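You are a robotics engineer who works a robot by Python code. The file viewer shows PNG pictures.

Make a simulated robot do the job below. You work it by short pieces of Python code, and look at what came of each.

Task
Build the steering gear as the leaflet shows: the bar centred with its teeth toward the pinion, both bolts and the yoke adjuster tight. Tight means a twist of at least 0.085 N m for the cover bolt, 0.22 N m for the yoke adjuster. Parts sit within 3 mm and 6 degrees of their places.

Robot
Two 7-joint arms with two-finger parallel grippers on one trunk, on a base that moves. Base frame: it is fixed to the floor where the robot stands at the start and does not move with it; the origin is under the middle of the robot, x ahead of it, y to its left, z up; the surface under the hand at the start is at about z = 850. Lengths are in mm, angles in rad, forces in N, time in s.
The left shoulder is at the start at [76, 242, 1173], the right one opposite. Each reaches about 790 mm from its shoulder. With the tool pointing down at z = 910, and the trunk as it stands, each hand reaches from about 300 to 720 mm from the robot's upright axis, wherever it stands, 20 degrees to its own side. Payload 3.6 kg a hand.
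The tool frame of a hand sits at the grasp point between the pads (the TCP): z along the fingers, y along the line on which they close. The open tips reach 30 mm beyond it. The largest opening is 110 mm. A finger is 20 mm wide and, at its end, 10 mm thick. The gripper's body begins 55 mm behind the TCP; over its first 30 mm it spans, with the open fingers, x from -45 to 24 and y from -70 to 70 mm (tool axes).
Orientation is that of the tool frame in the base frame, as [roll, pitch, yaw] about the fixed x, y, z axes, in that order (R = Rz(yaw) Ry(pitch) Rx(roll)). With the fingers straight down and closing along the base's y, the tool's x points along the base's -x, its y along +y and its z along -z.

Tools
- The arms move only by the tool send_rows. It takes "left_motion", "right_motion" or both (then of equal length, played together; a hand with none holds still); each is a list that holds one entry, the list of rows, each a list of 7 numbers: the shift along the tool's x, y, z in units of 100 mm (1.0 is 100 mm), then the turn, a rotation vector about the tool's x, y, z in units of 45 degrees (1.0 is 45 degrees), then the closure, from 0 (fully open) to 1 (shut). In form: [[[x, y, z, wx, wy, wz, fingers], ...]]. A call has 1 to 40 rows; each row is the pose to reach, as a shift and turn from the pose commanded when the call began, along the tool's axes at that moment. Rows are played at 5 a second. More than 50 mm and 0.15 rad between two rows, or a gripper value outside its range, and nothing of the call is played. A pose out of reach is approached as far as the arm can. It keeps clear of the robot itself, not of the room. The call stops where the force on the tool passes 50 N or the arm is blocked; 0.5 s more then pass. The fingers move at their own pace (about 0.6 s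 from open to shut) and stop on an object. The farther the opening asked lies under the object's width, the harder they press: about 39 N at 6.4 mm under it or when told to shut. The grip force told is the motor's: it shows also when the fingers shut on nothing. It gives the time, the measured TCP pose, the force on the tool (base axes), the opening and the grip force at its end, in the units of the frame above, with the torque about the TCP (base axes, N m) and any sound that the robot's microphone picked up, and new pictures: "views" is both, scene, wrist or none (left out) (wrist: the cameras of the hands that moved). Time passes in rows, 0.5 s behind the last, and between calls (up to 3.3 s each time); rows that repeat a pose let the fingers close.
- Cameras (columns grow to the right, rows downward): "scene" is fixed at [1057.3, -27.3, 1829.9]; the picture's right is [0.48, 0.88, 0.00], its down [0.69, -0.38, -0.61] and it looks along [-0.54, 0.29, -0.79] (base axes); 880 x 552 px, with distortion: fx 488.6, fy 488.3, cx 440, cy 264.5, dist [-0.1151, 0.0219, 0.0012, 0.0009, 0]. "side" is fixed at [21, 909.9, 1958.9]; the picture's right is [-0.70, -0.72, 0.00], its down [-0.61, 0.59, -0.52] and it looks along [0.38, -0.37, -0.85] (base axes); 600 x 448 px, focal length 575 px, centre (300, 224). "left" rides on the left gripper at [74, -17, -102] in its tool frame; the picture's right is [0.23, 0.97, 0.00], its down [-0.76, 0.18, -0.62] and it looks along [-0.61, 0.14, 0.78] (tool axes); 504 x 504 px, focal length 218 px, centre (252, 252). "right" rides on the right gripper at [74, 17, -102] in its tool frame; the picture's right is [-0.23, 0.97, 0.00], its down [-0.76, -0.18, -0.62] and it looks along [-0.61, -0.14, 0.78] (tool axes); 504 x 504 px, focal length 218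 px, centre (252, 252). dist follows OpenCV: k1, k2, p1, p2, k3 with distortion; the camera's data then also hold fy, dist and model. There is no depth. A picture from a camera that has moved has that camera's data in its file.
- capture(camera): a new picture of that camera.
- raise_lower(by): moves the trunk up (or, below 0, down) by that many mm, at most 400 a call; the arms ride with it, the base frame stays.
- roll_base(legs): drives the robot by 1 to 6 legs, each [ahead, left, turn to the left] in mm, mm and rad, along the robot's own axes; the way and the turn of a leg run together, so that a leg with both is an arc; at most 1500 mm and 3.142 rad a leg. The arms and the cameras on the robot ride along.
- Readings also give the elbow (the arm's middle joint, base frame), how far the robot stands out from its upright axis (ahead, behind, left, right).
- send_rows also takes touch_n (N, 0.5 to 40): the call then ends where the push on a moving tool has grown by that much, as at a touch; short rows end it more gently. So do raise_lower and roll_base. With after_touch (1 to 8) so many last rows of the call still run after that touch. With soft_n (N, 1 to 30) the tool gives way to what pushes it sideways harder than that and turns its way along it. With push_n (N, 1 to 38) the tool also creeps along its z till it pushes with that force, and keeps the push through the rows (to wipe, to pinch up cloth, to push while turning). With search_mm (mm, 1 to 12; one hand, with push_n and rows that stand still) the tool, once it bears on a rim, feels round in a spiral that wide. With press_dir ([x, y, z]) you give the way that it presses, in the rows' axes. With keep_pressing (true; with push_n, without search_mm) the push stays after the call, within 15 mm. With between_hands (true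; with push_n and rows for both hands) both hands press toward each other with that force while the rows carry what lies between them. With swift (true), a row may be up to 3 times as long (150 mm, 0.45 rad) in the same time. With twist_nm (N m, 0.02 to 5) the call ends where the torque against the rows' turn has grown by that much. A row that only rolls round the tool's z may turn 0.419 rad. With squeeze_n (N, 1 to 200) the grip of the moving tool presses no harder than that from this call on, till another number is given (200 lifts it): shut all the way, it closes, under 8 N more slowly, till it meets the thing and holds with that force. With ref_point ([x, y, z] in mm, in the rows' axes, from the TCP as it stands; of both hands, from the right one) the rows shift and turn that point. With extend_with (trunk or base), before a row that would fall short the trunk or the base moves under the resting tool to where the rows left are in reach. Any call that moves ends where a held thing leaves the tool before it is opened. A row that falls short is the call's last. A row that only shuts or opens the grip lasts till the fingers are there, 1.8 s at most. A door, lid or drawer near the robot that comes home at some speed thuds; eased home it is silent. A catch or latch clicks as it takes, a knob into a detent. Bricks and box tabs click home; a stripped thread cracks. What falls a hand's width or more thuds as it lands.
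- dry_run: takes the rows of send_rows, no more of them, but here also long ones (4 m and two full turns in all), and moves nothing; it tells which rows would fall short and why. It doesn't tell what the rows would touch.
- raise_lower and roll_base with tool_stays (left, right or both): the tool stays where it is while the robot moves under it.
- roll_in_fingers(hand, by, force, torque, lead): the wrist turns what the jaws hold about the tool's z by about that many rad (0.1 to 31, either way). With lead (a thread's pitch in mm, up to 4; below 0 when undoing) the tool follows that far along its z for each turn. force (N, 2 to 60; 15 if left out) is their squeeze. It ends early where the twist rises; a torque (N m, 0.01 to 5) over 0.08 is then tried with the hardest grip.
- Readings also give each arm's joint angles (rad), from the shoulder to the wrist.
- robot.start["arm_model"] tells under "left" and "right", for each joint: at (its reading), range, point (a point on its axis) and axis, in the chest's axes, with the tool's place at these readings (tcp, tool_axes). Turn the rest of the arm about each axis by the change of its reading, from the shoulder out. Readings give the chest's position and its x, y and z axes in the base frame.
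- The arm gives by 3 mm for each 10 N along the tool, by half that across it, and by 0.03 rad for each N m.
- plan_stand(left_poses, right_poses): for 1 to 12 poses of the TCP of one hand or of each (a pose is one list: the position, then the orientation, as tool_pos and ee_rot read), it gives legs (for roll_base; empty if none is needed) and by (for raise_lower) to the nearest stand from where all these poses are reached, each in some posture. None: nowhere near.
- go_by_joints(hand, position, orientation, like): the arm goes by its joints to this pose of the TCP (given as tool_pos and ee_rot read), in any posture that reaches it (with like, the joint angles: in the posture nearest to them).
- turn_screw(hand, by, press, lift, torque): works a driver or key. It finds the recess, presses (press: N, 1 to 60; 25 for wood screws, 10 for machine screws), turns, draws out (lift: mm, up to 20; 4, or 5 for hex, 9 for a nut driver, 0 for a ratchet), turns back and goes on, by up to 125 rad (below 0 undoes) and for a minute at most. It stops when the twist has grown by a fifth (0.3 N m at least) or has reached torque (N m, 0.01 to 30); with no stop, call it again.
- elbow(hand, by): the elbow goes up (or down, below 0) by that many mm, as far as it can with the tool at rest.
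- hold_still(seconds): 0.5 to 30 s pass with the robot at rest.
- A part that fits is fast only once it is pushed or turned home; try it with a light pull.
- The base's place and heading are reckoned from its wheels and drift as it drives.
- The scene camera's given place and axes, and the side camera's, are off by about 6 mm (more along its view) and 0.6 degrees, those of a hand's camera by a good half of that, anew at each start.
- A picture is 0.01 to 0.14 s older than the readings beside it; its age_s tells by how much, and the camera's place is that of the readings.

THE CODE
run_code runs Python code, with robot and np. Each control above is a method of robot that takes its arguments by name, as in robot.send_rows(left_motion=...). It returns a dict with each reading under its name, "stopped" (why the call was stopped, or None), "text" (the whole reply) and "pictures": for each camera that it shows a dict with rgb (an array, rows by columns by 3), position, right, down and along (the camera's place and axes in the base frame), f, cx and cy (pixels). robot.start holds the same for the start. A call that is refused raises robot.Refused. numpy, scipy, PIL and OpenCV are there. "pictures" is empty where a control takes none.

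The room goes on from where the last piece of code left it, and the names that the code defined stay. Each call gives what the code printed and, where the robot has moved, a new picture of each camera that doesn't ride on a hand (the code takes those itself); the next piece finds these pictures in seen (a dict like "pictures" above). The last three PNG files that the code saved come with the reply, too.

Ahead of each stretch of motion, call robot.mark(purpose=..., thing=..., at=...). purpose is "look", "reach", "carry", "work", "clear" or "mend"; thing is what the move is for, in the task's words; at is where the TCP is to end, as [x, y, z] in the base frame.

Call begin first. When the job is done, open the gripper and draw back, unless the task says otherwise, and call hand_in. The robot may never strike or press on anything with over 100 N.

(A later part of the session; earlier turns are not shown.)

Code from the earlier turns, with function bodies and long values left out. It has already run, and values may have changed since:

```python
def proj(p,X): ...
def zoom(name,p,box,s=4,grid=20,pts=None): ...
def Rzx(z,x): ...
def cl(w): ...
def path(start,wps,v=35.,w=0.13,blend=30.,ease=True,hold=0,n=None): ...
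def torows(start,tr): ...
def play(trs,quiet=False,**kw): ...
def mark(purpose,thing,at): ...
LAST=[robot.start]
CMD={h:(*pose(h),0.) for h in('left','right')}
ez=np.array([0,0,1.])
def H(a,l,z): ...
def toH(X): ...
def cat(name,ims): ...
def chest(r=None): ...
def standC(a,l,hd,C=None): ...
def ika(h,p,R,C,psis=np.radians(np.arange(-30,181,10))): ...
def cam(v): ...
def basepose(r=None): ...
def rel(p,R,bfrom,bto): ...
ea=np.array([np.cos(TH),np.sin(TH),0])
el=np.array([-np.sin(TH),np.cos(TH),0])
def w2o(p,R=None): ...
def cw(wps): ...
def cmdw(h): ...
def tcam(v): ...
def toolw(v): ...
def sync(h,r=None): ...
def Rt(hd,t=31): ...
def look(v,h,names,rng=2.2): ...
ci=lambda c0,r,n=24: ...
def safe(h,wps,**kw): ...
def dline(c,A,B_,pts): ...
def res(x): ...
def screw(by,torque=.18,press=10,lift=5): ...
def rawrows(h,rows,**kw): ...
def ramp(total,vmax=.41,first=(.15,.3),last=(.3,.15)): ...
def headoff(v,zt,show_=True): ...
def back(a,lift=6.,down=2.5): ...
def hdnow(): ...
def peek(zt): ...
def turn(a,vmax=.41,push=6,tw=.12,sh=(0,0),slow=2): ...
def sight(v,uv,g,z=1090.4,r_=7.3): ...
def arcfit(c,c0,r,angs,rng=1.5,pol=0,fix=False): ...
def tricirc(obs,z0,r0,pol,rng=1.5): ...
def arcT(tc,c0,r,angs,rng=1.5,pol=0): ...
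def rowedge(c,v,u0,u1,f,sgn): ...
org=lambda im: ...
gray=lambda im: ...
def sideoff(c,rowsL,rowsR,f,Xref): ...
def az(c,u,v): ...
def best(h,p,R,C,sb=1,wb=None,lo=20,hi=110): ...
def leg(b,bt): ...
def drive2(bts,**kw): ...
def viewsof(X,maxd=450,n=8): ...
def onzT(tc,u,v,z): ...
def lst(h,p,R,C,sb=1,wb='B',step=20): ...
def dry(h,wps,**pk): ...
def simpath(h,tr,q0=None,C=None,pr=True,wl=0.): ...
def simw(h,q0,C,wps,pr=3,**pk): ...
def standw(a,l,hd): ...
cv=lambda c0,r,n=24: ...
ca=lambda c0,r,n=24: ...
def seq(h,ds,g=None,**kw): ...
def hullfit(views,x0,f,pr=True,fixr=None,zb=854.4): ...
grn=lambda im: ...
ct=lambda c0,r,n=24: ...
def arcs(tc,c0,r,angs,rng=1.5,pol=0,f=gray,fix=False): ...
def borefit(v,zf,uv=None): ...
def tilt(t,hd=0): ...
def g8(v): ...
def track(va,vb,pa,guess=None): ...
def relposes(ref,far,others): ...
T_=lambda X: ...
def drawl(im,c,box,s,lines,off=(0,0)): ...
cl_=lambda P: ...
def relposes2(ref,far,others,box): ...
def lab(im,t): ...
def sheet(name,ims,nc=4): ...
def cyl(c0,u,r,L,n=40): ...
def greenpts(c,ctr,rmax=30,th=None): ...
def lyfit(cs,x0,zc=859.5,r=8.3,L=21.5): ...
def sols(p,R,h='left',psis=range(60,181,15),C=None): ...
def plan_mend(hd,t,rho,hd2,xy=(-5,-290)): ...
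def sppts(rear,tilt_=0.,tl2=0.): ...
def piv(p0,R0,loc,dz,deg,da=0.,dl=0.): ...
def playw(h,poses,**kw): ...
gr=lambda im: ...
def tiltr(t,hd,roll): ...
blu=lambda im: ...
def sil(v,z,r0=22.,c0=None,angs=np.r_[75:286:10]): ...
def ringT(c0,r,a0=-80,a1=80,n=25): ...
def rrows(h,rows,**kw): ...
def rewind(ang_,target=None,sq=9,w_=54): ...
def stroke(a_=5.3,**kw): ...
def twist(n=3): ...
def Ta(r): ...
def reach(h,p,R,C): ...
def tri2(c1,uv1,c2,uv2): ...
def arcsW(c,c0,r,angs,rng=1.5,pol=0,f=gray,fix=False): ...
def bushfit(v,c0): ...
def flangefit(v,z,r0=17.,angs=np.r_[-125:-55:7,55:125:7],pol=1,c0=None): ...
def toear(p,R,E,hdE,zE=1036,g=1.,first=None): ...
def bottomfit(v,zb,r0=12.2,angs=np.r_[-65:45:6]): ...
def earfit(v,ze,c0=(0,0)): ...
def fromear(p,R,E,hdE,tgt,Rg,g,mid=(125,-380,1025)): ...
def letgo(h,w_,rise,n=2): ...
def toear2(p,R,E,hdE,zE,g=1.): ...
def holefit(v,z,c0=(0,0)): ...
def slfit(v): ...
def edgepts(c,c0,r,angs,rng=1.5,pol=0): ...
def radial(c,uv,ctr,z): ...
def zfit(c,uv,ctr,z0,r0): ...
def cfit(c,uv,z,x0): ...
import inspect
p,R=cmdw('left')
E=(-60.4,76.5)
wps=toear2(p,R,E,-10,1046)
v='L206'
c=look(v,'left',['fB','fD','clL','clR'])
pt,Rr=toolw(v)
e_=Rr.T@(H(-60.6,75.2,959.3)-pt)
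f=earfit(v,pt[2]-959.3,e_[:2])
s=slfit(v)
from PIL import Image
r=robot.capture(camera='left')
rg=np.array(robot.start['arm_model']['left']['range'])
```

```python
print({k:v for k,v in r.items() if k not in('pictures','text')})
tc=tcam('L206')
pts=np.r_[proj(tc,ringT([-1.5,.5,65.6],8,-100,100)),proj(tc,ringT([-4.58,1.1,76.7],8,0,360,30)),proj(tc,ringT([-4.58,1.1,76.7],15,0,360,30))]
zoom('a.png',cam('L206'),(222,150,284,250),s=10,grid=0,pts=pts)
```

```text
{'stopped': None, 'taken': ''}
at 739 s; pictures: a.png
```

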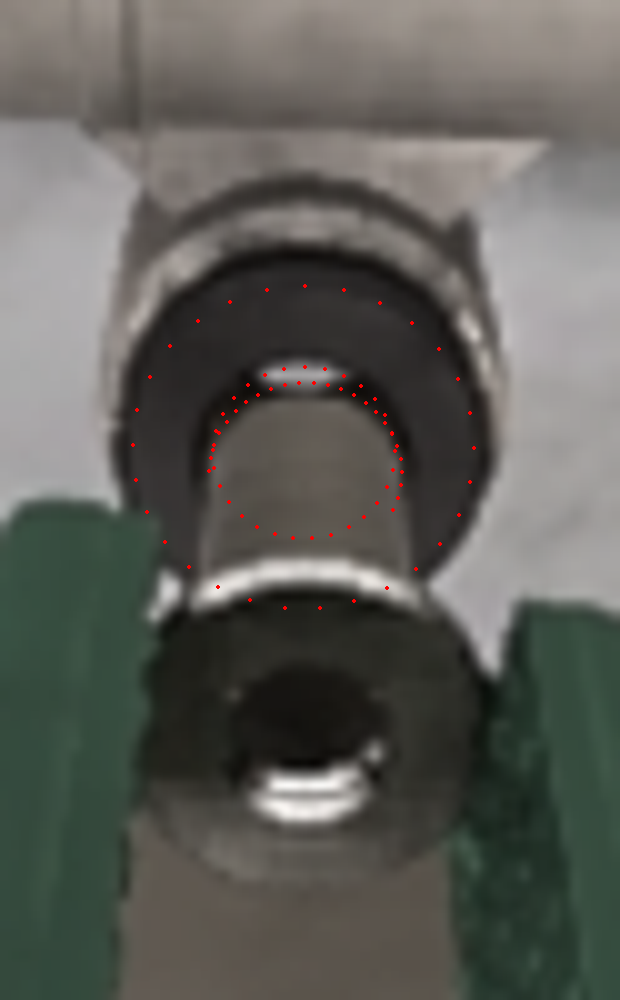

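```python
r=seq('left',[(0,0,-3.5),(0,0,-7),(0,0,-7)],touch_n=4)
v='L207'; c=look(v,'left',['fB','fD','clL','clR'])
pt,Rr=toolw(v); print('true tool',toH(pt), 'axis',Rr[:,2]@ea,Rr[:,2]@el)
e_=Rr.T@(H(-60.6,75.2,959.3)-pt); print('pred ear in tool',e_)
f=earfit(v,pt[2]-959.3,e_[:2]); print('ear',f[0],f[1:3])
s=slfit(v); print('sl',s[0])
zoom('a.png',cam(v),(222,150,284,250),s=10,grid=0)
```

```text
t 739.3 stopped: None
  left [ 345.8  619.5 1036.6] F [-0.2, -0.7, -0.1] mean None T [0.0, 0.01, -0.03] w 23.3 gf 21.7 q [1.724, 2.391, -1.436, 1.758, -2.269, 2.11, -1.038]
   H cmd [ -55.11   77.37 1037.25] meas [ -54.57   77.11 1036.6 ] F(a,l,z) [-0.28 -0.67 -0.1 ] T [ 0.    0.01 -0.03]
L207 reg [ 0.65 -1.3  -1.1   0.01  0.12  0.21] {'fB': 0.5, 'fD': 1.3, 'clL': 0.4, 'clR': 1.1} tool [ -55.32   76.04 1036.94]
true tool [ -55.32   76.04 1036.94] axis 0.0008802911415755852 -0.0029019135520362573
pred ear in tool [-5.16  1.55 77.64]
ear [-4.39  1.12 77.64] (np.float64(18.3), np.float64(0.35))
sl [-1.41  0.35 64.  ]
at 739 s; pictures: scene, side, a.png
```

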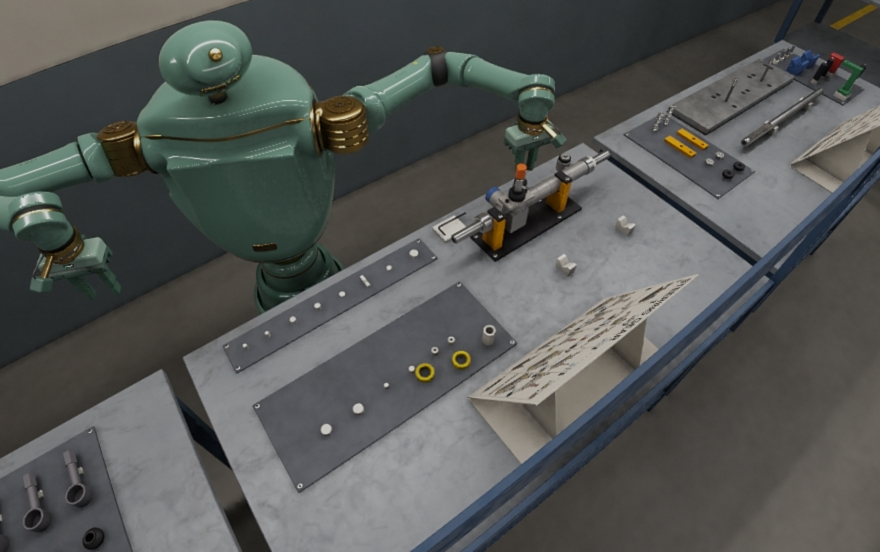

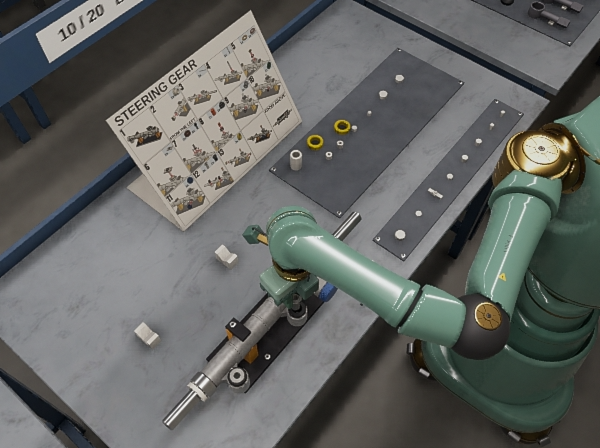

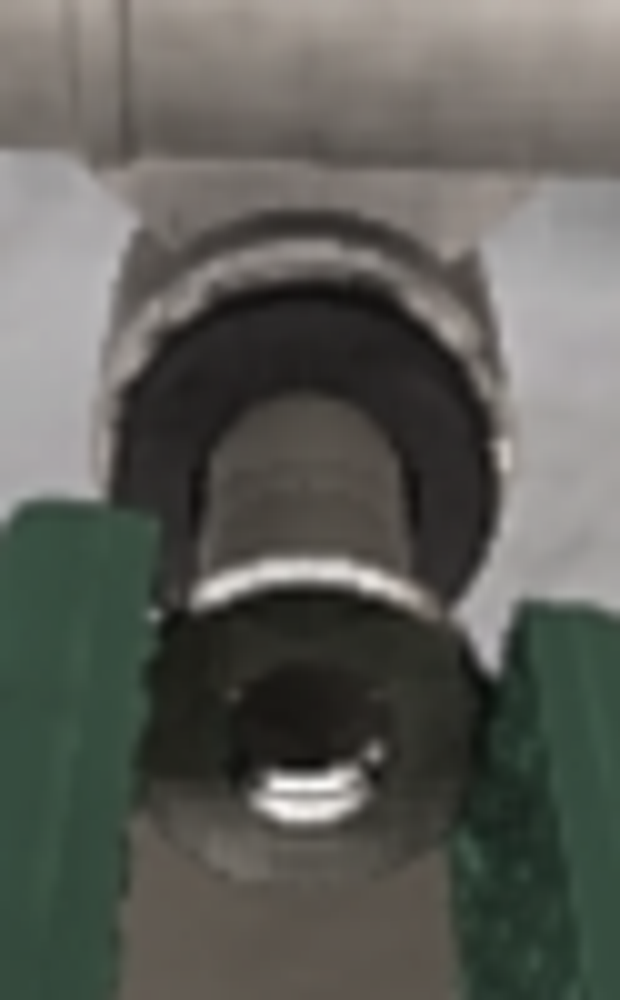

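```python
print(LAST[0]['text'][:2500]); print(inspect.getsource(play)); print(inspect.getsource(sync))
```

```text
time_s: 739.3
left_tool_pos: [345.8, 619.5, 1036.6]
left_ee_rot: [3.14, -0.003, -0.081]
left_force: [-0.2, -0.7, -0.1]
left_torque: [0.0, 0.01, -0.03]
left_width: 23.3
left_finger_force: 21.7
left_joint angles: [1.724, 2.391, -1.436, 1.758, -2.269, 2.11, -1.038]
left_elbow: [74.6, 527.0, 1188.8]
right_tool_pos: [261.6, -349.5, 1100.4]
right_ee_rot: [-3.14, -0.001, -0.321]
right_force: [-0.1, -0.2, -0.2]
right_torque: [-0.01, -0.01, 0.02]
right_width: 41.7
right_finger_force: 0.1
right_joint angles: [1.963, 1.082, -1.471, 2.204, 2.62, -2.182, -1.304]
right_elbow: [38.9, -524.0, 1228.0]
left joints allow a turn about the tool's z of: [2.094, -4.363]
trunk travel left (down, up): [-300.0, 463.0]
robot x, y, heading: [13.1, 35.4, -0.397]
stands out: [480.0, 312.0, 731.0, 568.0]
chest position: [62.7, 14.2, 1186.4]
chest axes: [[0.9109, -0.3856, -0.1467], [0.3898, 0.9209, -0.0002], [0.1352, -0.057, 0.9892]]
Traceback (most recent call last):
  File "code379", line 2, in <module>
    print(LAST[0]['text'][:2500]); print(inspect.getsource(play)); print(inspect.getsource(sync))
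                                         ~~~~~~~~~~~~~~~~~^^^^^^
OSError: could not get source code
at 739 s; pictures: none, as the robot has not moved
```

```python
p,R=cmdw('left')
print(dry('left',[(p-3.1*ea,R,1.),(p-3.1*ea-38*ez,R,1.)],v=10))
r=seq('left',[(-3.1,-.2,.3),(-3.1,-.2,.3)],touch_n=4)
v='L208'; c=look(v,'left',['fB','fD','clL','clR'])
pt,Rr=toolw(v); print('true tool',toH(pt), 'axis',Rr[:,2]@ea,Rr[:,2]@el)
e_=Rr.T@(H(-60.6,75.2,959.3)-pt); print('pred ear in tool',e_)
f=earfit(v,pt[2]-959.3,e_[:2]); print('ear',f[0],f[1:3])
s=slfit(v); print('sl',s[0])
zoom('a.png',cam(v),(222,150,284,250),s=10,grid=0)
```

```text
(7, 'every row is in reach')
t 740.0 stopped: None
  left [ 342.1  618.6 1037.7] F [-0.5, 0.4, 0.2] mean None T [0.02, -0.01, 0.03] w 23.3 gf 22.4 q [1.723, 2.402, -1.436, 1.766, -2.267, 2.108, -1.038]
   H cmd [ -58.21   77.17 1037.55] meas [ -58.34   76.58 1037.7 ] F(a,l,z) [-0.45  0.46  0.2 ] T [ 0.02 -0.01  0.03]
L208 reg [-0.1  -0.36  0.19 -0.06 -0.17 -0.09] {'fB': 0.1, 'fD': 0.2, 'clL': 0.0, 'clR': 0.2} tool [ -59.44   75.87 1036.85]
true tool [ -59.44   75.87 1036.85] axis 0.00601900050103292 -0.0031536384250028687
pred ear in tool [-1.52  0.71 77.54]
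ear [-1.29 -0.16 77.55] (np.float64(18.3), np.float64(0.3))
sl [-1.03  0.35 64.  ]
at 740 s; pictures: scene, side, a.png
```

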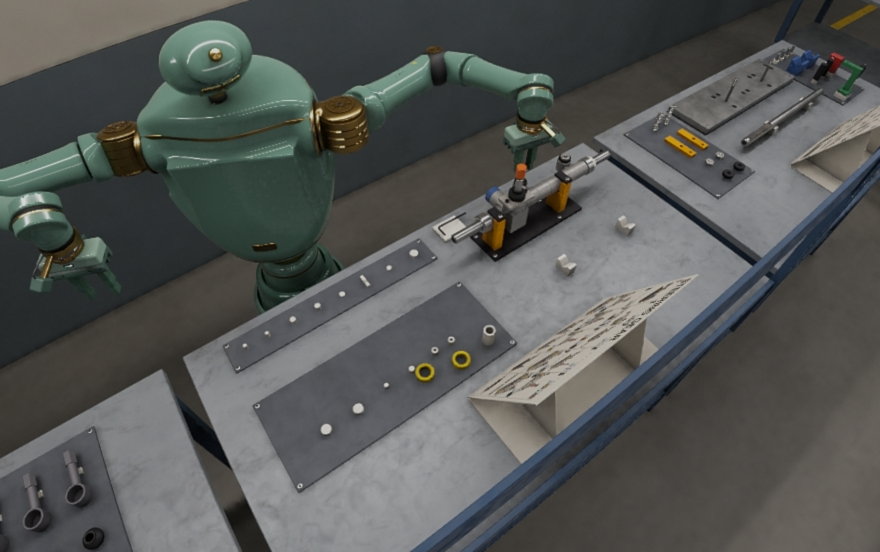

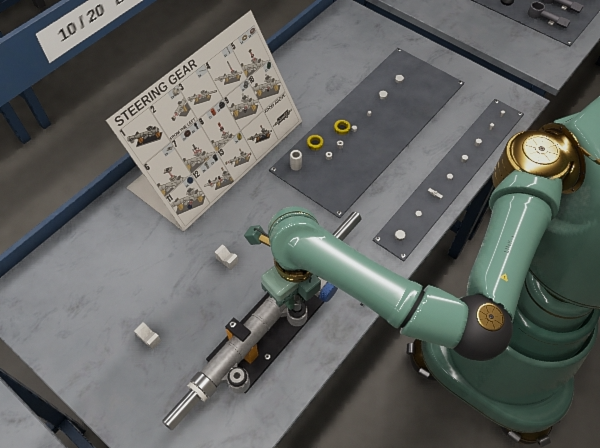

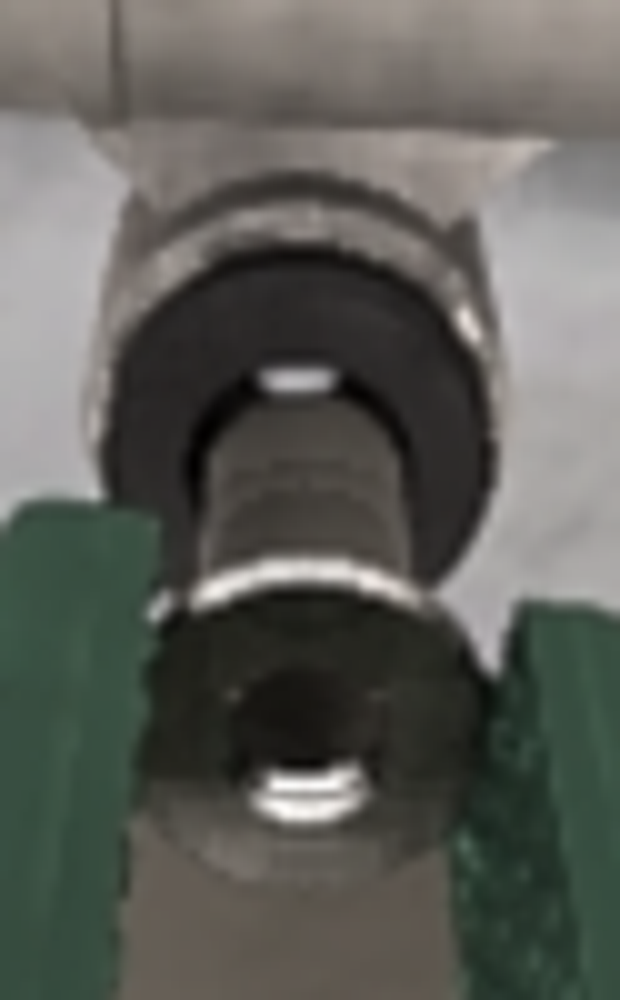

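```python
mark('carry','steel sleeve',H(-58.3,77,999.7))
ds=[(0,.5,-1.5),(0,.5,-4)]+[(0,.5,-z) for z in (8,12,16,20,24,28,32,35,37,38.5)]
r=seq('left',ds,touch_n=4); print(r['stopped'], [l for l in r['text'].split('\n') if 'heard' in l])
v='L209'; c=look(v,'left',['fB','fD','clL','clR'])
zoom('a.png',cam(v),(192,150,314,270),s=7,grid=0)
```

```text
t 741.4 stopped: stopped in row 5 (left hand): the force on the tool changed by as much as was asked; the commanded pose now lies on the row's line, as far along as the tool got
  left [ 342.   617.8 1031.2] F [0.0, 0.1, 0.2] mean None T [-0.01, 0.04, 0.03] w 23.3 gf 21.9 q [1.73, 2.405, -1.454, 1.77, -2.264, 2.091, -1.028]
   H cmd [ -58.92   75.76 1031.78] meas [ -58.52   75.8  1031.2 ] F(a,l,z) [0.01 0.1  0.2 ] T [-0.01  0.04  0.03]
stopped in row 5 (left hand): the force on the tool changed by as much as was asked; the commanded pose now lies on the row's line, as far along as the tool got []
L209 reg [-0.54  0.45 -1.44 -0.09 -0.1  -0.05] {'fB': 0.3, 'fD': 0.6, 'clL': 0.2, 'clR': 0.4} tool [ -59.64   76.1  1030.8 ]
at 741 s; pictures: scene, side, a.png
```

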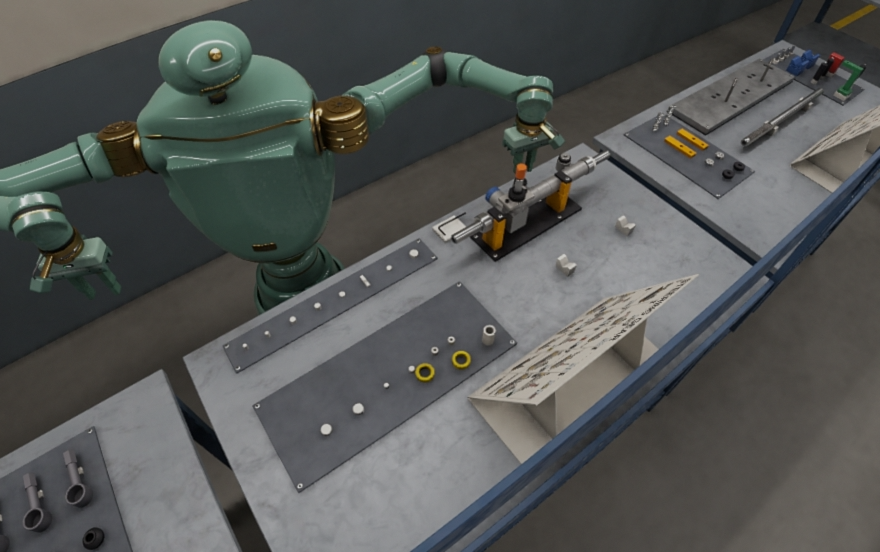

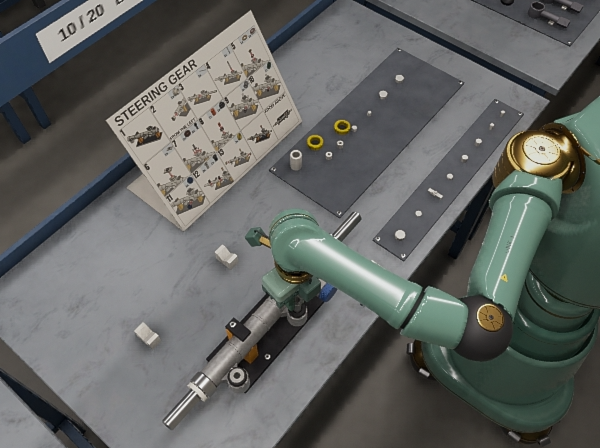

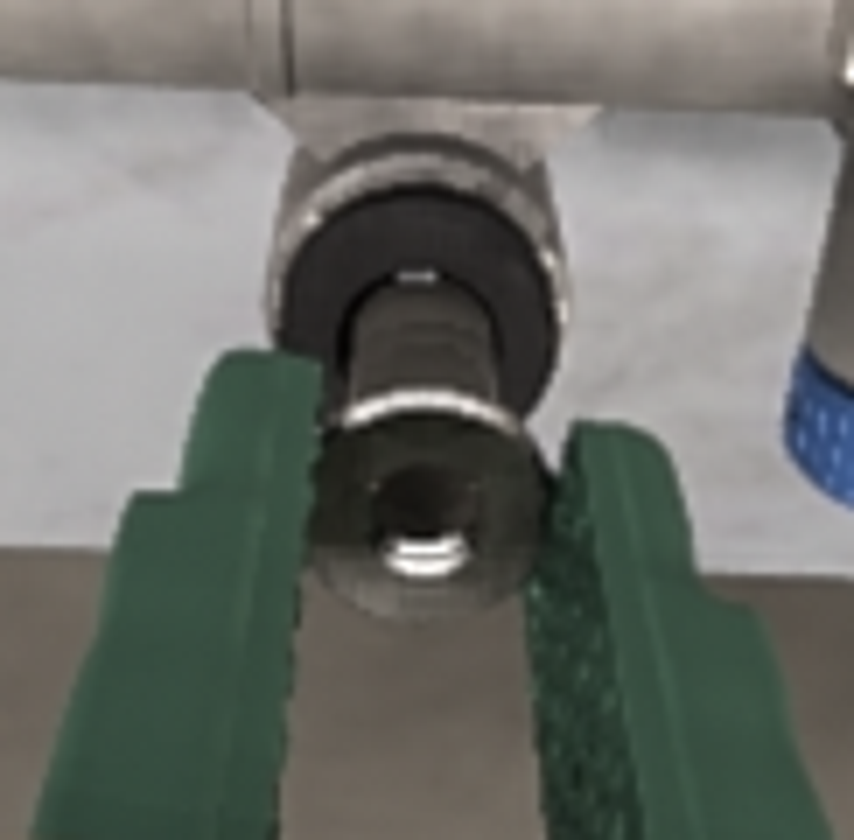

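```python
pt,Rr=toolw(v); print('true tool',toH(pt), 'axis',Rr[:,2]@ea,Rr[:,2]@el)
e_=Rr.T@(H(-60.6,75.2,959.3)-pt); print('pred ear in tool',e_)
f=earfit(v,pt[2]-959.3,e_[:2]); print('ear',f[0],f[1:3])
s=slfit(v); print('sl',s[0],s[1:3])
ims=[zoom(None,cam(k),(228,170,278,250),s=10,grid=0) for k in ('L205','L208','L209')]
cat(ims).save('a.png') if 'cat' in globals() else None
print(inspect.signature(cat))
```

```text
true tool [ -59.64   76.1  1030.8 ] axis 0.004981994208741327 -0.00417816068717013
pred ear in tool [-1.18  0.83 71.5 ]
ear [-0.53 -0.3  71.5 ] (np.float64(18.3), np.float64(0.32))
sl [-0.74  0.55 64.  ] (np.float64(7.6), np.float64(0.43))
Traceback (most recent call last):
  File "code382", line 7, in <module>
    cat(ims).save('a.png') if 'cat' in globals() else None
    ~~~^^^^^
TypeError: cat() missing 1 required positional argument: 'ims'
at 741 s; pictures: none, as the robot has not moved
```

```python
ds=[(.7,1.1,0)]+[(.7,1.1,-z) for z in (2,5,8,12,16,20,24,27,30,32,33)]
r=seq('left',ds,touch_n=5); print([l for l in r['text'].split('\n') if 'heard' in l])
v='L210'; c=look(v,'left',['fB','fD','clL','clR'])
zoom('a.png',cam(v),(192,150,314,270),s=7,grid=0)
```

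```text
t 744.0 stopped: None
  left [342.2 619.5 999.9] F [-0.1, -0.4, 3.2] mean None T [-0.01, 0.0, 0.02] w 23.3 gf 22.1 q [1.785, 2.41, -1.555, 1.773, -2.272, 2.009, -0.986]
   H cmd [-58.22  76.86 998.78] meas [-58.15  77.47 999.9 ] F(a,l,z) [-0.15 -0.38  3.2 ] T [-0.01  0.    0.02]
[]
L210 reg [-0.36 -0.86 -0.57 -0.01 -0.13 -0.01] {'fB': 0.3, 'fD': 0.1, 'clL': 0.2} tool [-59.55  76.39 999.85]
at 744 s; pictures: scene, side, a.png
```

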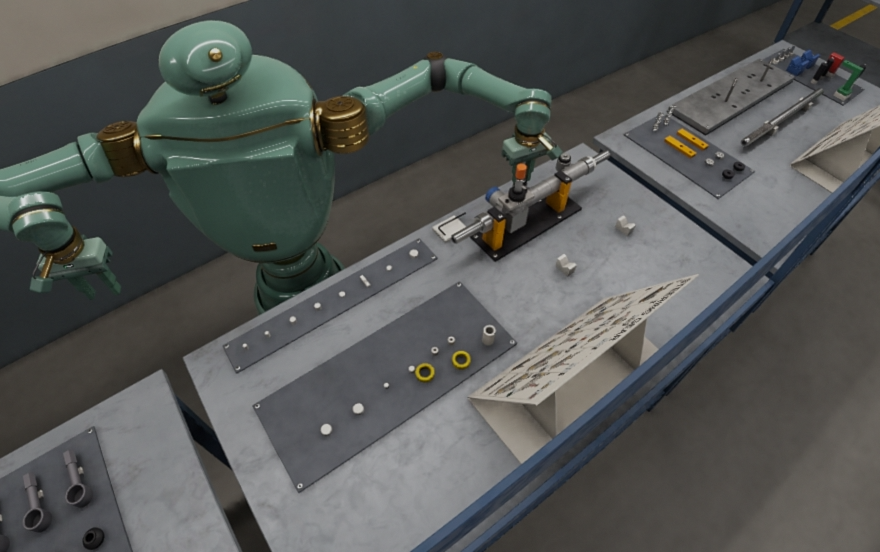

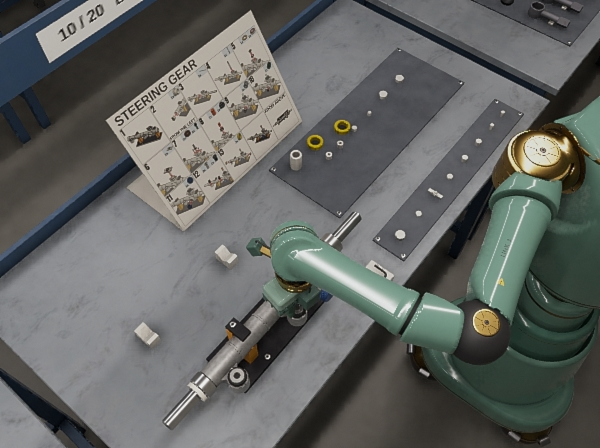

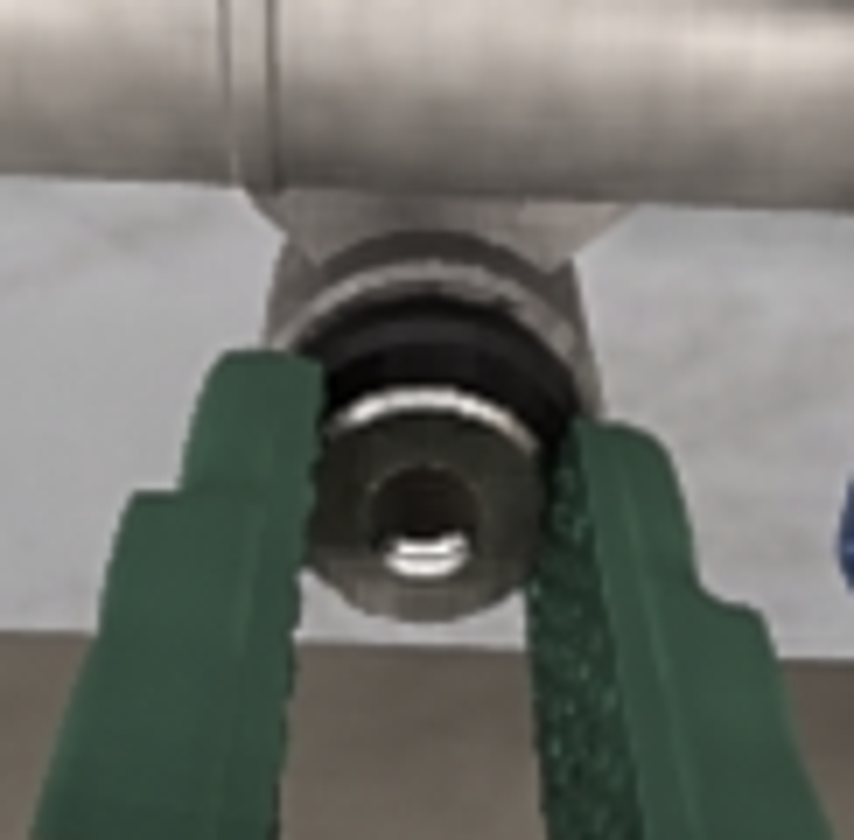

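```python
mark('clear','steel sleeve',H(-58.2,76.9,1007))
g_=cl(31)
r=seq('left',[(0,0,1.5,g_),(0,0,1.5,g_),(0,0,4,g_),(0,0,8,g_)]); print([l for l in r['text'].split('\n') if 'heard' in l])
v='L211'; c=look(v,'left',['fB','fD','clL','clR'])
pt,Rr=toolw(v)
pts=np.r_[proj(c,ci(H(-60.6,75.2,972.7),12.4,30))]
zoom('a.png',cam(v),(192,150,314,270),s=7,grid=0,pts=pts)
```

```text
t 745.1 stopped: None
  left [ 341.9  620.6 1007.9] F [-0.3, 0.3, 0.3] mean None T [-0.03, 0.02, -0.01] w 31.5 gf 0.1 q [1.766, 2.409, -1.532, 1.77, -2.262, 2.019, -0.995]
   H cmd [ -58.22   76.86 1006.78] meas [ -58.34   78.59 1007.9 ] F(a,l,z) [-0.26  0.33  0.3 ] T [-0.03  0.02 -0.01]
[]
L211 reg [-0.97 -0.98  0.34 -0.07 -0.04 -0.13] {'fB': 0.3, 'fD': 0.2, 'clL': 0.1} tool [ -59.51   77.47 1006.97]
at 745 s; pictures: scene, side, a.png
```

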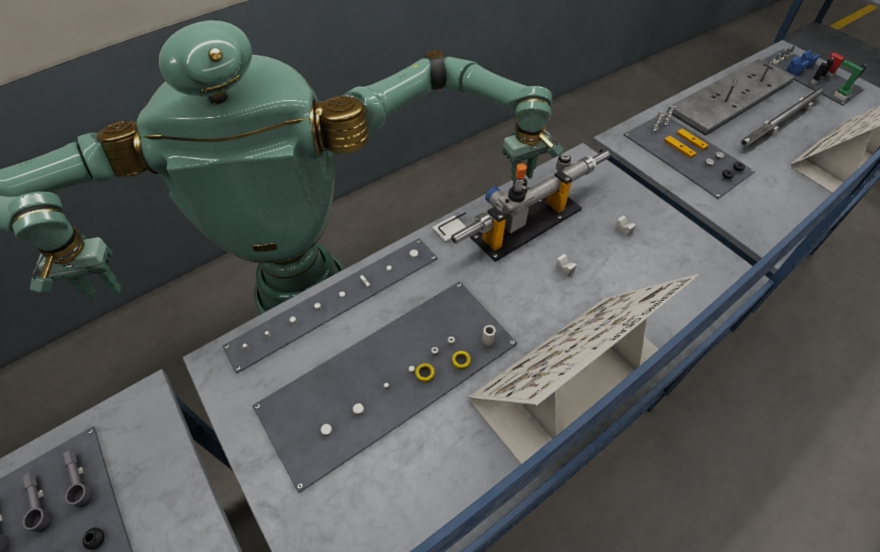

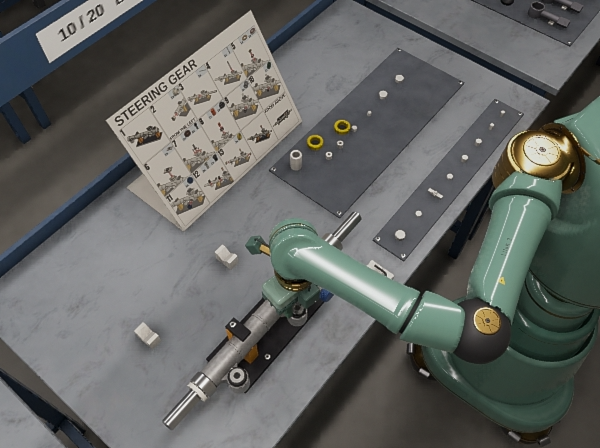

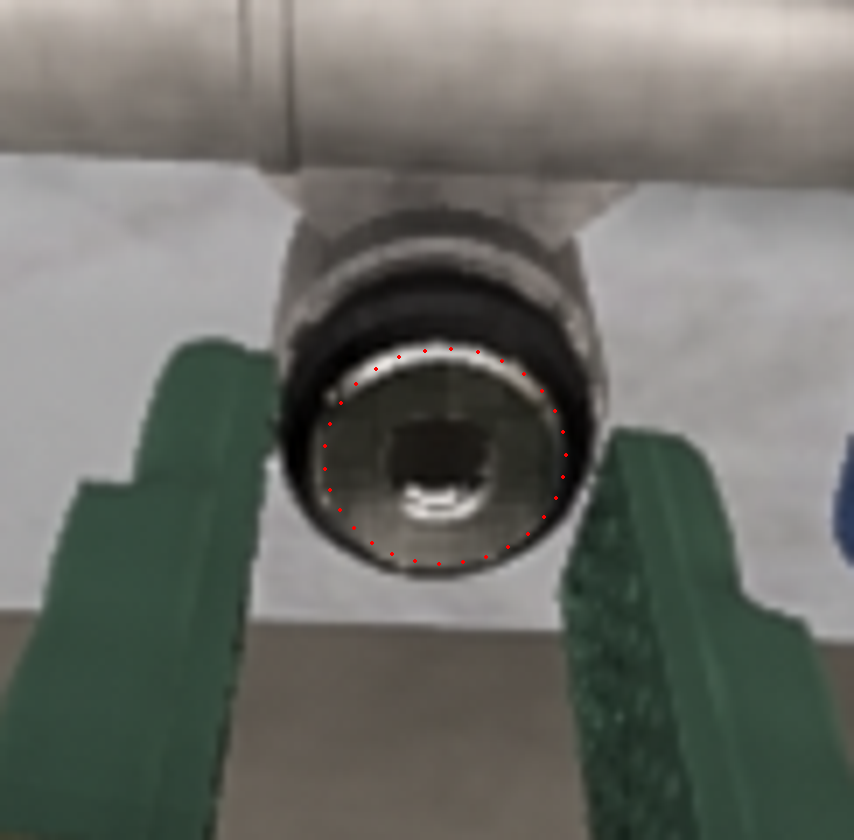

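```python
mark('work','steel sleeve',H(-59,76,1003))
g_=cl(6)
r=seq('left',[(-.8,-1,0,g_)]*2+[(-.8,-1,-z,g_) for z in (2,4,6,7.5,9)],touch_n=14); print([l for l in r['text'].split('\n') if 'heard' in l])
```

```text
t 747.3 stopped: stopped in row 7 (left hand): the force on the tool changed by as much as was asked; the commanded pose now lies on the row's line, as far along as the tool got
  left [ 341.7  618.9 1002.8] F [-0.5, 0.0, 1.1] mean None T [0.02, 0.02, 0.02] w 5.8 gf 0.2 q [1.791, 2.41, -1.548, 1.778, -2.286, 2.026, -0.993]
   H cmd [ -59.63   76.48 1002.93] meas [ -58.71   76.92 1002.8 ] F(a,l,z) [-0.5   0.06  1.1 ] T [0.02 0.02 0.02]
[]
at 747 s; pictures: scene, side
```

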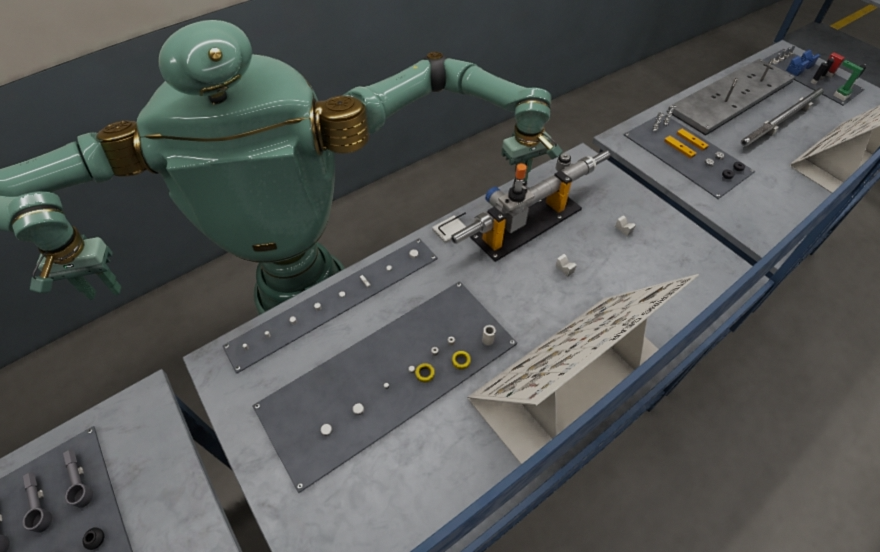

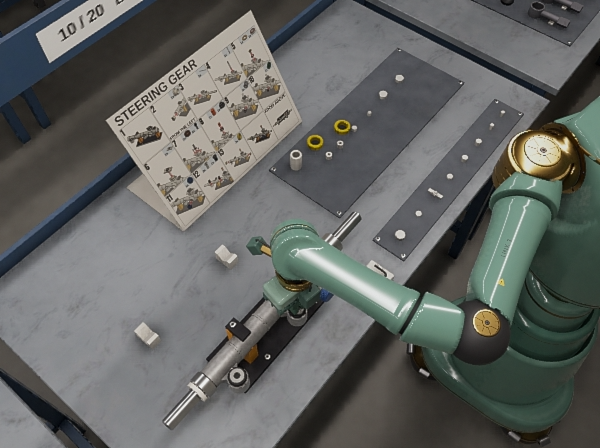

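```python
C0=chest()
def rs(h,p,R,C):
    po,Ro=w2o(p,R); xs=ika(h,po,Ro,C,np.radians(np.arange(40,141,10)))
    out={}
    for x in xs:
        k=(x[1],x[2])
        if x[4]>0 and (k not in out or x[4]>out[k][4]): out[k]=x
    return {k:(int(x[0]),round(float(x[4]),2)) for k,x in out.items()}
for (a_,l_,hd) in [(-440,-370,0),(-440,-150,0),(-440,-60,0),(-440,0,0),(-440,50,0),(-440,100,0),(-440,0,-15),(-440,60,-15)]:
    C=standC(a_,l_,hd)
    print((a_,l_,hd))
    print('  Rpick',rs('right',H(189,-407,887),Rt(-20,0),C), rs('right',H(189,-407,930),Rt(-20,0),C))
    print('  Rfit ',rs('right',H(-18.9,-225,945),Rzx(el,ez),C), rs('right',H(-18.9,-128,945),Rzx(el,ez),C))
    print('  Lfit ',rs('left',H(-18.9,425,945),Rzx(-el,ez),C), rs('left',H(-18.9,336,945),Rzx(-el,ez),C))
print(np.array(robot.start['arm_model']['right']['range']))
```

```text
(-440, -370, 0)
  Rpick {(1, 'B'): (90, 0.36), (1, 'A'): (90, 0.36)} {(1, 'B'): (90, 0.39), (1, 'A'): (90, 0.39)}
  Rfit  {(1, 'B'): (90, 0.7), (1, 'A'): (70, 0.73)} {(1, 'B'): (80, 0.41), (1, 'A'): (70, 0.42)}
  Lfit  {} {}
(-440, -150, 0)
  Rpick {(1, 'B'): (80, 0.91), (1, 'A'): (100, 0.8)} {(1, 'B'): (80, 0.87), (1, 'A'): (100, 0.79)}
  Rfit  {(1, 'B'): (40, 0.5), (1, 'A'): (40, 0.65)} {(1, 'B'): (40, 0.68), (1, 'A'): (40, 0.69)}
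  Lfit  {} {}
(-440, -60, 0)
  Rpick {(1, 'B'): (70, 0.9), (1, 'A'): (100, 0.82)} {(1, 'B'): (80, 0.87), (1, 'A'): (100, 0.8)}
  Rfit  {(1, 'B'): (120, 0.31), (1, 'A'): (40, 0.72)} {(1, 'B'): (40, 0.51), (1, 'A'): (40, 0.66)}
  Lfit  {} {(1, 'B'): (60, 0.39), (1, 'A'): (120, 0.55)}
(-440, 0, 0)
  Rpick {(1, 'B'): (50, 0.75), (1, 'A'): (100, 0.75)} {(1, 'B'): (70, 0.81), (1, 'A'): (100, 0.81)}
  Rfit  {(1, 'B'): (120, 0.36), (1, 'A'): (40, 0.81)} {(1, 'B'): (40, 0.38), (1, 'A'): (40, 0.69)}
  Lfit  {(1, 'A'): (110, 0.52), (1, 'B'): (70, 0.18)} {(1, 'B'): (60, 0.66), (1, 'A'): (120, 0.43)}
(-440, 50, 0)
  Rpick {(1, 'B'): (40, 0.52), (1, 'A'): (80, 0.52)} {(1, 'B'): (40, 0.61), (1, 'A'): (90, 0.61)}
  Rfit  {(1, 'B'): (120, 0.35), (1, 'A'): (50, 0.92)} {(1, 'B'): (120, 0.32), (1, 'A'): (40, 0.74)}
  Lfit  {(1, 'B'): (60, 0.5), (1, 'A'): (120, 0.5)} {(1, 'B'): (50, 0.84), (1, 'A'): (120, 0.38)}
(-440, 100, 0)
  Rpick {} {}
  Rfit  {(1, 'A'): (50, 0.79), (1, 'B'): (120, 0.38)} {(1, 'B'): (120, 0.37), (1, 'A'): (40, 0.83)}
  Lfit  {(1, 'B'): (50, 0.71), (1, 'A'): (120, 0.42)} {(1, 'A'): (120, 0.38), (1, 'B'): (40, 0.92)}
(-440, 0, -15)
  Rpick {} {}
  Rfit  {(1, 'B'): (120, 0.36), (1, 'A'): (50, 0.97)} {(1, 'B'): (110, 0.37), (1, 'A'): (60, 0.95)}
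  Lfit  {(1, 'A'): (120, 0.46), (1, 'B'): (80, 0.09)} {(1, 'B'): (60, 0.61), (1, 'A'): (120, 0.35), (2, 'A'): (140, 0.52), (2, 'B'): (130, 0.02)}
(-440, 60, -15)
  Rpick {} {}
  Rfit  {(1, 'B'): (120, 0.41), (1, 'A'): (40, 0.86)} {(1, 'B'): (120, 0.34), (1, 'A'): (60, 1.0)}
  Lfit  {(1, 'B'): (60, 0.48), (1, 'A'): (130, 0.54), (2, 'A'): (140, 0.34)} {(1, 'B'): (60, 0.8), (1, 'A'): (120, 0.28), (2, 'A'): (140, 0.44), (2, 'B'): (130, 0.07)}
[[-1.15  2.97]
 [-0.4   2.57]
 [-2.57  2.57]
 [ 0.03  2.51]
 [-2.86  2.86]
 [-2.86  2.86]
 [-3.    3.  ]]
at 747 s; pictures: none, as the robot has not moved
```

```python
qL=np.array(LAST[0]['left_joint angles']); qR=np.array(LAST[0]['right_joint angles'])
p,R=cmdw('left'); g54=cl(54)
wl=[(p+45*ez,R,cl(20)),(H(28,85,1058),Rt(-9,0),cl(30)),(H(95,-50,1058),Rt(-5,0),cl(45)),(H(195,-290,990),Rt(-12,0),g54),(H(211.3,-326.1,945),Rt(-12,0),g54),(H(211.3,-326.1,920),Rt(-12,0),g54)]
print(dry('left',wl,v=42,w=.13,blend=40))
q1=simw('left',qL,C0,wl+[(H(211.3,-326.1,887),Rt(-12,0),1.)])
def rob(x,y,z,a=-450,l=-464,hd=-29.8):
    t=np.radians(hd); return H(a+x*np.cos(t)-y*np.sin(t),l+x*np.sin(t)+y*np.cos(t),z)
print(toH(rob(380,400,1150)))
q2=simw('left',q1,C0,[(H(211.3,-326.1,960),Rt(-12,0),1.),(rob(380,400,1150),Rt(-30,0),1.)])
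for l_ in (20,40,60):
    C=standC(-440,l_,0); print(l_)
    q3=simw('left',q2,C,[(H(-19,440,1010),Rzx(-el,ez),1.),(H(-18.9,415,945),Rzx(-el,ez),1.)])
    q4=simw('left',q3,C,[(H(-18.9,336,945),Rzx(-el,ez),1.)])
    r1=simw('right',qR,C,[(H(189,-407,960),Rt(-20,0),1.),(H(189,-407,887),Rt(-20,0),1.)])
    r2=simw('right',r1,C,[(H(189,-407,950),Rt(-20,0),1.),(H(-18.9,-260,960),Rzx(el,ez),1.),(H(-18.9,-215,945),Rzx(el,ez),1.)])
    r3=simw('right',r2,C,[(H(-18.9,-128,945),Rzx(el,ez),1.)])
```

```text
(18, 'every row is in reach')
19 margins [1.2  0.16 1.01 0.74 0.54 0.67 1.97] end [ 1.46  1.11 -1.56  1.44 -2.13  1.6   0.15] elb [   3. -140. 1145.]
[  78.54 -305.74 1150.  ]
10 margins [0.81 1.2  1.01 0.52 0.56 0.32 2.64] end [ 2.15  1.37 -1.54  1.99 -2.31  2.54 -0.36] elb [ -47.  -74. 1226.]
20
20 margins [ 0.83  0.85  0.5   0.49  0.59  0.37 -0.01] end [ 1.46  1.16 -2.06  1.06 -0.57  2.15 -3.01] elb [-222.  533. 1121.]
4 margins [1.46 1.37 0.5  1.08 2.32 0.78 0.03] end [ 1.51  1.19 -2.06  1.38 -0.37  1.73 -2.81] elb [-227.  537. 1129.]
12 margins [1.02 1.06 1.09 0.33 0.27 0.68 0.81] end [ 1.48  0.66 -1.36  0.71  1.95 -1.76 -2.19] elb [-103. -396. 1114.]
23 margins [ 1.41  1.07  1.2   0.7  -0.41  0.99 -1.64] end [ 0.54  1.12 -0.77  1.68  3.18 -1.34 -4.64] elb [-284. -498. 1037.]
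5 margins [ 1.69  1.38  1.71  0.71 -0.3   1.55 -1.64] end [ 0.6   0.98 -0.85  1.81  2.95 -1.06 -4.63] elb [-261. -473. 1007.]
40
20 margins [0.83 0.85 0.51 0.48 0.59 0.37 0.06] end [ 1.48  1.18 -2.06  1.16 -0.51  2.03 -2.94] elb [-225.  555. 1124.]
4 margins [1.46 1.37 0.51 1.07 2.38 0.89 0.09] end [ 1.51  1.19 -2.06  1.44 -0.33  1.64 -2.77] elb [-225.  556. 1129.]
12 margins [1.02 1.05 1.09 0.33 0.27 0.68 0.73] end [ 1.49  0.65 -1.35  0.61  1.94 -1.75 -2.28] elb [-101. -372. 1115.]
23 margins [ 1.41  1.06  1.21  0.6  -0.48  0.99 -1.65] end [ 0.56  1.16 -0.81  1.64  3.25 -1.41 -4.66] elb [-285. -483. 1047.]
5 margins [ 1.72  1.42  1.69  0.73 -0.37  1.48 -1.67] end [ 0.61  1.03 -0.87  1.78  3.03 -1.11 -4.66] elb [-264. -462. 1018.]
60
20 margins [0.83 0.85 0.51 0.47 0.59 0.37 0.11] end [ 1.49  1.19 -2.05  1.24 -0.46  1.92 -2.89] elb [-227.  577. 1126.]
4 margins [1.46 1.38 0.51 1.02 2.43 0.99 0.14] end [ 1.51  1.17 -2.05  1.5  -0.29  1.56 -2.74] elb [-222.  575. 1128.]
12 margins [1.02 1.02 1.09 0.33 0.27 0.68 0.62] end [ 1.5   0.61 -1.35  0.47  1.94 -1.74 -2.39] elb [ -94. -343. 1117.]
23 margins [ 1.4   1.03  1.22  0.47 -0.54  0.99 -1.66] end [ 0.58  1.18 -0.84  1.59  3.31 -1.48 -4.66] elb [-285. -467. 1055.]
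5 margins [ 1.74  1.39  1.68  0.76 -0.43  1.41 -1.68] end [ 0.62  1.07 -0.89  1.75  3.1  -1.17 -4.69] elb [-268. -449. 1029.]
at 747 s; pictures: scene, side
```

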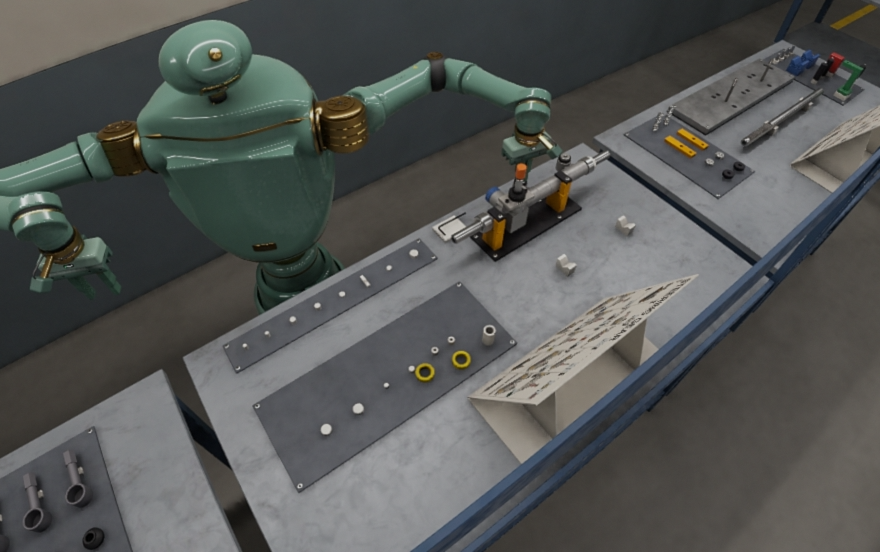

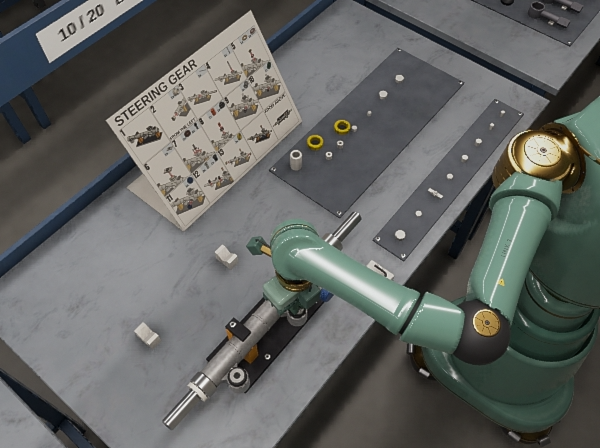

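```python
b_now=basepose()
def eqv(wps,a,l,hd):
    bt=standw(a,l,hd); out=[]
    for p,R,g in cw(wps):
        pp,RR=rel(p,R,bt,b_now); out.append((pp,RR,g))
    return out
def dryS(h,wps,S,pre=[],**pk):
    tr=path(CMD[h],cw(pre)+eqv(wps,*S),**dict(dict(v=42,w=.13,blend=40),**pk)); k=max(1,int(np.ceil(len(tr)/40))); a=tr[::-1][::k][::-1]
    return len(tr),robot.dry_run(**{h+'_motion':[torows(CMD[h],a)]})['text'][:330]
def Rfit(sgn,phi):  # camera up, rolled toward +a by phi
    t=np.radians(phi); return Rzx(sgn*el,ez*np.cos(t)+ea*np.sin(t))
for S in [(-440,30,0),(-440,-150,0),(-440,-370,0)]:
    C=standC(*S); print('STAND',S)
    sols(H(-18.9,-215,945),Rfit(1,0),'right',range(40,141,20),C)
    for phi in (0,20,90):
        Rf=Rfit(1,phi)
        w=[(H(189,-407,960),Rt(-20,0),1.),(H(189,-407,887),Rt(-20,0),1.),(H(189,-407,950),Rt(-20,0),1.),(H(-18.9,-260,960),Rf,1.),(H(-18.9,-215,945),Rf,1.),(H(-18.9,-128,945),Rf,1.)]
        print(phi,dryS('right',w,S))
```

```text
STAND (-440, 30, 0)
  psi 40 1 B [ 0.23  0.59  0.05  1.66  2.76 -1.87  2.35] m 0.10 elb [-312. -392.  918.]
  psi 40 1 A [ 0.23  0.59  0.05  1.66 -1.58  1.87 -1.99] m 0.85 elb [-312. -392.  918.]
  psi 60 1 B [ 0.26  0.84 -0.21  1.66  2.89 -1.6   2.05] m -0.03 elb [-311. -445.  964.]
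  psi 60 1 A [ 0.26  0.84 -0.21  1.66 -1.21  1.6  -2.05] m 0.85 elb [-311. -445.  964.]
  psi 80 1 A [ 0.42  1.07 -0.59  1.66 -0.84  1.42 -2.21] m 0.79 elb [-294. -482. 1021.]
  psi 100 1 B [ 0.91  1.22 -1.29  1.66 -2.86 -1.33  1.43] m 0.00 elb [-263. -500. 1081.]
  psi 100 1 A [ 0.91  1.22 -1.29  1.66 -0.47  1.33 -2.46] m 0.55 elb [-263. -500. 1081.]
  psi 120 1 B [ 1.6   1.18 -2.18  1.66 -2.5  -1.36  1.15] m 0.36 elb [-222. -495. 1137.]
  psi 120 1 A [ 1.6   1.18 -2.18  1.66 -0.13  1.36 -2.76] m 0.24 elb [-222. -495. 1137.]
  psi 140 2 B [-1.21  2.16  0.42  1.66 -2.13 -1.49  0.94] m -0.06 elb [-176. -470. 1183.]
  psi 140 2 A [-1.21  2.16  0.42  1.66  0.14  1.49 -3.07] m -0.07 elb [-176. -470. 1183.]
0 (35, 'right hand would fall short: row 30, 31, 32, 33, 34, 35 (row 30: joint 5, 7 at its end (1 is at the shoulder); short by 15.0 mm and 0.157 rad; another posture of the arm reaches the last pose; with extend_with the robot looks for a place from which the rows are in reach)')
20 (33, 'right hand would fall short: row 29 (row 29: joint 5, 7 at its end (1 is at the shoulder); short by 15.0 mm and 0.087 rad; another posture of the arm reaches the last pose; with extend_with the robot looks for a place from which the rows are in reach)')
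90 (29, 'every row is in reach')
STAND (-440, -150, 0)
  psi 40 1 B [ 0.36  0.53 -0.45  1.86  2.34 -1.2   2.15] m 0.52 elb [-278. -542.  908.]
  psi 40 1 A [ 0.36  0.53 -0.45  1.86 -1.46  1.2  -1.65] m 0.65 elb [-278. -542.  908.]
  psi 60 1 B [ 0.56  0.75 -0.79  1.86  2.58 -0.91  1.85] m 0.28 elb [-246. -593.  957.]
  psi 60 1 A [ 0.56  0.75 -0.79  1.86 -1.04  0.91 -1.77] m 0.65 elb [-246. -593.  957.]
  psi 80 1 A [ 0.9   0.89 -1.26  1.86 -0.5   0.73 -2.1 ] m 0.65 elb [-207. -621. 1017.]
  psi 100 1 B [ 1.33  0.9  -1.82  1.86 -2.66 -0.72  0.92] m 0.20 elb [-163. -622. 1081.]
  psi 100 1 A [ 1.33  0.9  -1.82  1.86  0.1   0.72 -2.59] m 0.41 elb [-163. -622. 1081.]
  psi 120 1 B [ 1.68  0.77 -2.31  1.86 -2.12 -0.9   0.58] m 0.26 elb [-122. -597. 1141.]
  psi 120 1 A [ 1.68  0.77 -2.31  1.86  0.55  0.9  -3.03] m -0.03 elb [-122. -597. 1141.]
  psi 140 1 B [ 1.89  0.55 -2.66  1.86 -1.7  -1.19  0.46] m -0.09 elb [ -87. -549. 1190.]
  psi 140 1 A [ 1.89  0.55 -2.66  1.86  0.79  1.19  2.95] m -0.09 elb [ -87. -549. 1190.]
  psi 140 2 B [-1.26  2.59  0.48  1.86 -1.7  -1.19  0.46] m -0.10 elb [ -87. -549. 1190.]
  psi 140 2 A [-1.26  2.59  0.48  1.86  0.79  1.19  2.95] m -0.10 elb [ -87. -549. 1190.]
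0 (34, "right hand would fall short: row 26, 27, 28, 29, 30, 31, 32, 33, 34 (row 26: the arm would meet the robot's body; short by 10.0 mm and 0.087 rad; another posture of the arm reaches the last pose; with extend_with the robot looks for a place from which the rows are in reach)")
20 (32, "right hand would fall short: row 28, 29, 30, 31, 32 (row 28: the arm would meet the robot's body; short by 9.0 mm and 0.035 rad; another posture of the arm reaches the last pose; with extend_with the robot looks for a place from which the rows are in reach)")
90 (28, 'every row is in reach')
STAND (-440, -370, 0)
  psi 40 1 B [ 0.74  0.19 -1.06  1.62  2.01 -0.59  2.07] m 0.60 elb [-178. -652.  920.]
  psi 40 1 A [ 0.74  0.19 -1.06  1.62 -1.43  0.59 -1.37] m 0.60 elb [-178. -652.  920.]
  psi 60 1 B [ 0.97  0.28 -1.37  1.62  2.52 -0.33  1.63] m 0.34 elb [-132. -675.  966.]
  psi 60 1 A [ 0.97  0.28 -1.37  1.62 -0.79  0.33 -1.67] m 0.68 elb [-132. -675.  966.]
  psi 80 1 B [ 1.23  0.29 -1.69  1.62 -2.56 -0.3   0.61] m 0.30 elb [ -93. -678. 1021.]
  psi 80 1 A [ 1.23  0.29 -1.69  1.62  0.43  0.3  -2.67] m 0.33 elb [ -93. -678. 1021.]
  psi 100 1 B [ 1.47  0.22 -2.    1.62 -1.8  -0.53  0.18] m 0.56 elb [ -64. -660. 1080.]
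  psi 100 1 A [ 1.47  0.22 -2.    1.62  1.07  0.53  3.06] m -0.05 elb [ -64. -660. 1080.]
  psi 120 1 B [ 1.67  0.09 -2.29  1.62 -1.4  -0.83  0.17] m 0.28 elb [ -49. -623. 1136.]
  psi 120 1 A [ 1.67  0.09 -2.29  1.62  1.3   0.83  2.88] m 0.13 elb [ -49. -623. 1136.]
  psi 140 1 B [ 1.83 -0.09 -2.54  1.62 -1.09 -1.14  0.28] m 0.03 elb [ -50. -572. 1181.]
  psi 140 1 A [ 1.83 -0.09 -2.54  1.62  1.43  1.14  2.8 ] m 0.03 elb [ -50. -572. 1181.]
0 (35, 'every row is in reach')
20 (34, 'every row is in reach')
90 (30, 'every row is in reach')
at 747 s; pictures: scene, side
```

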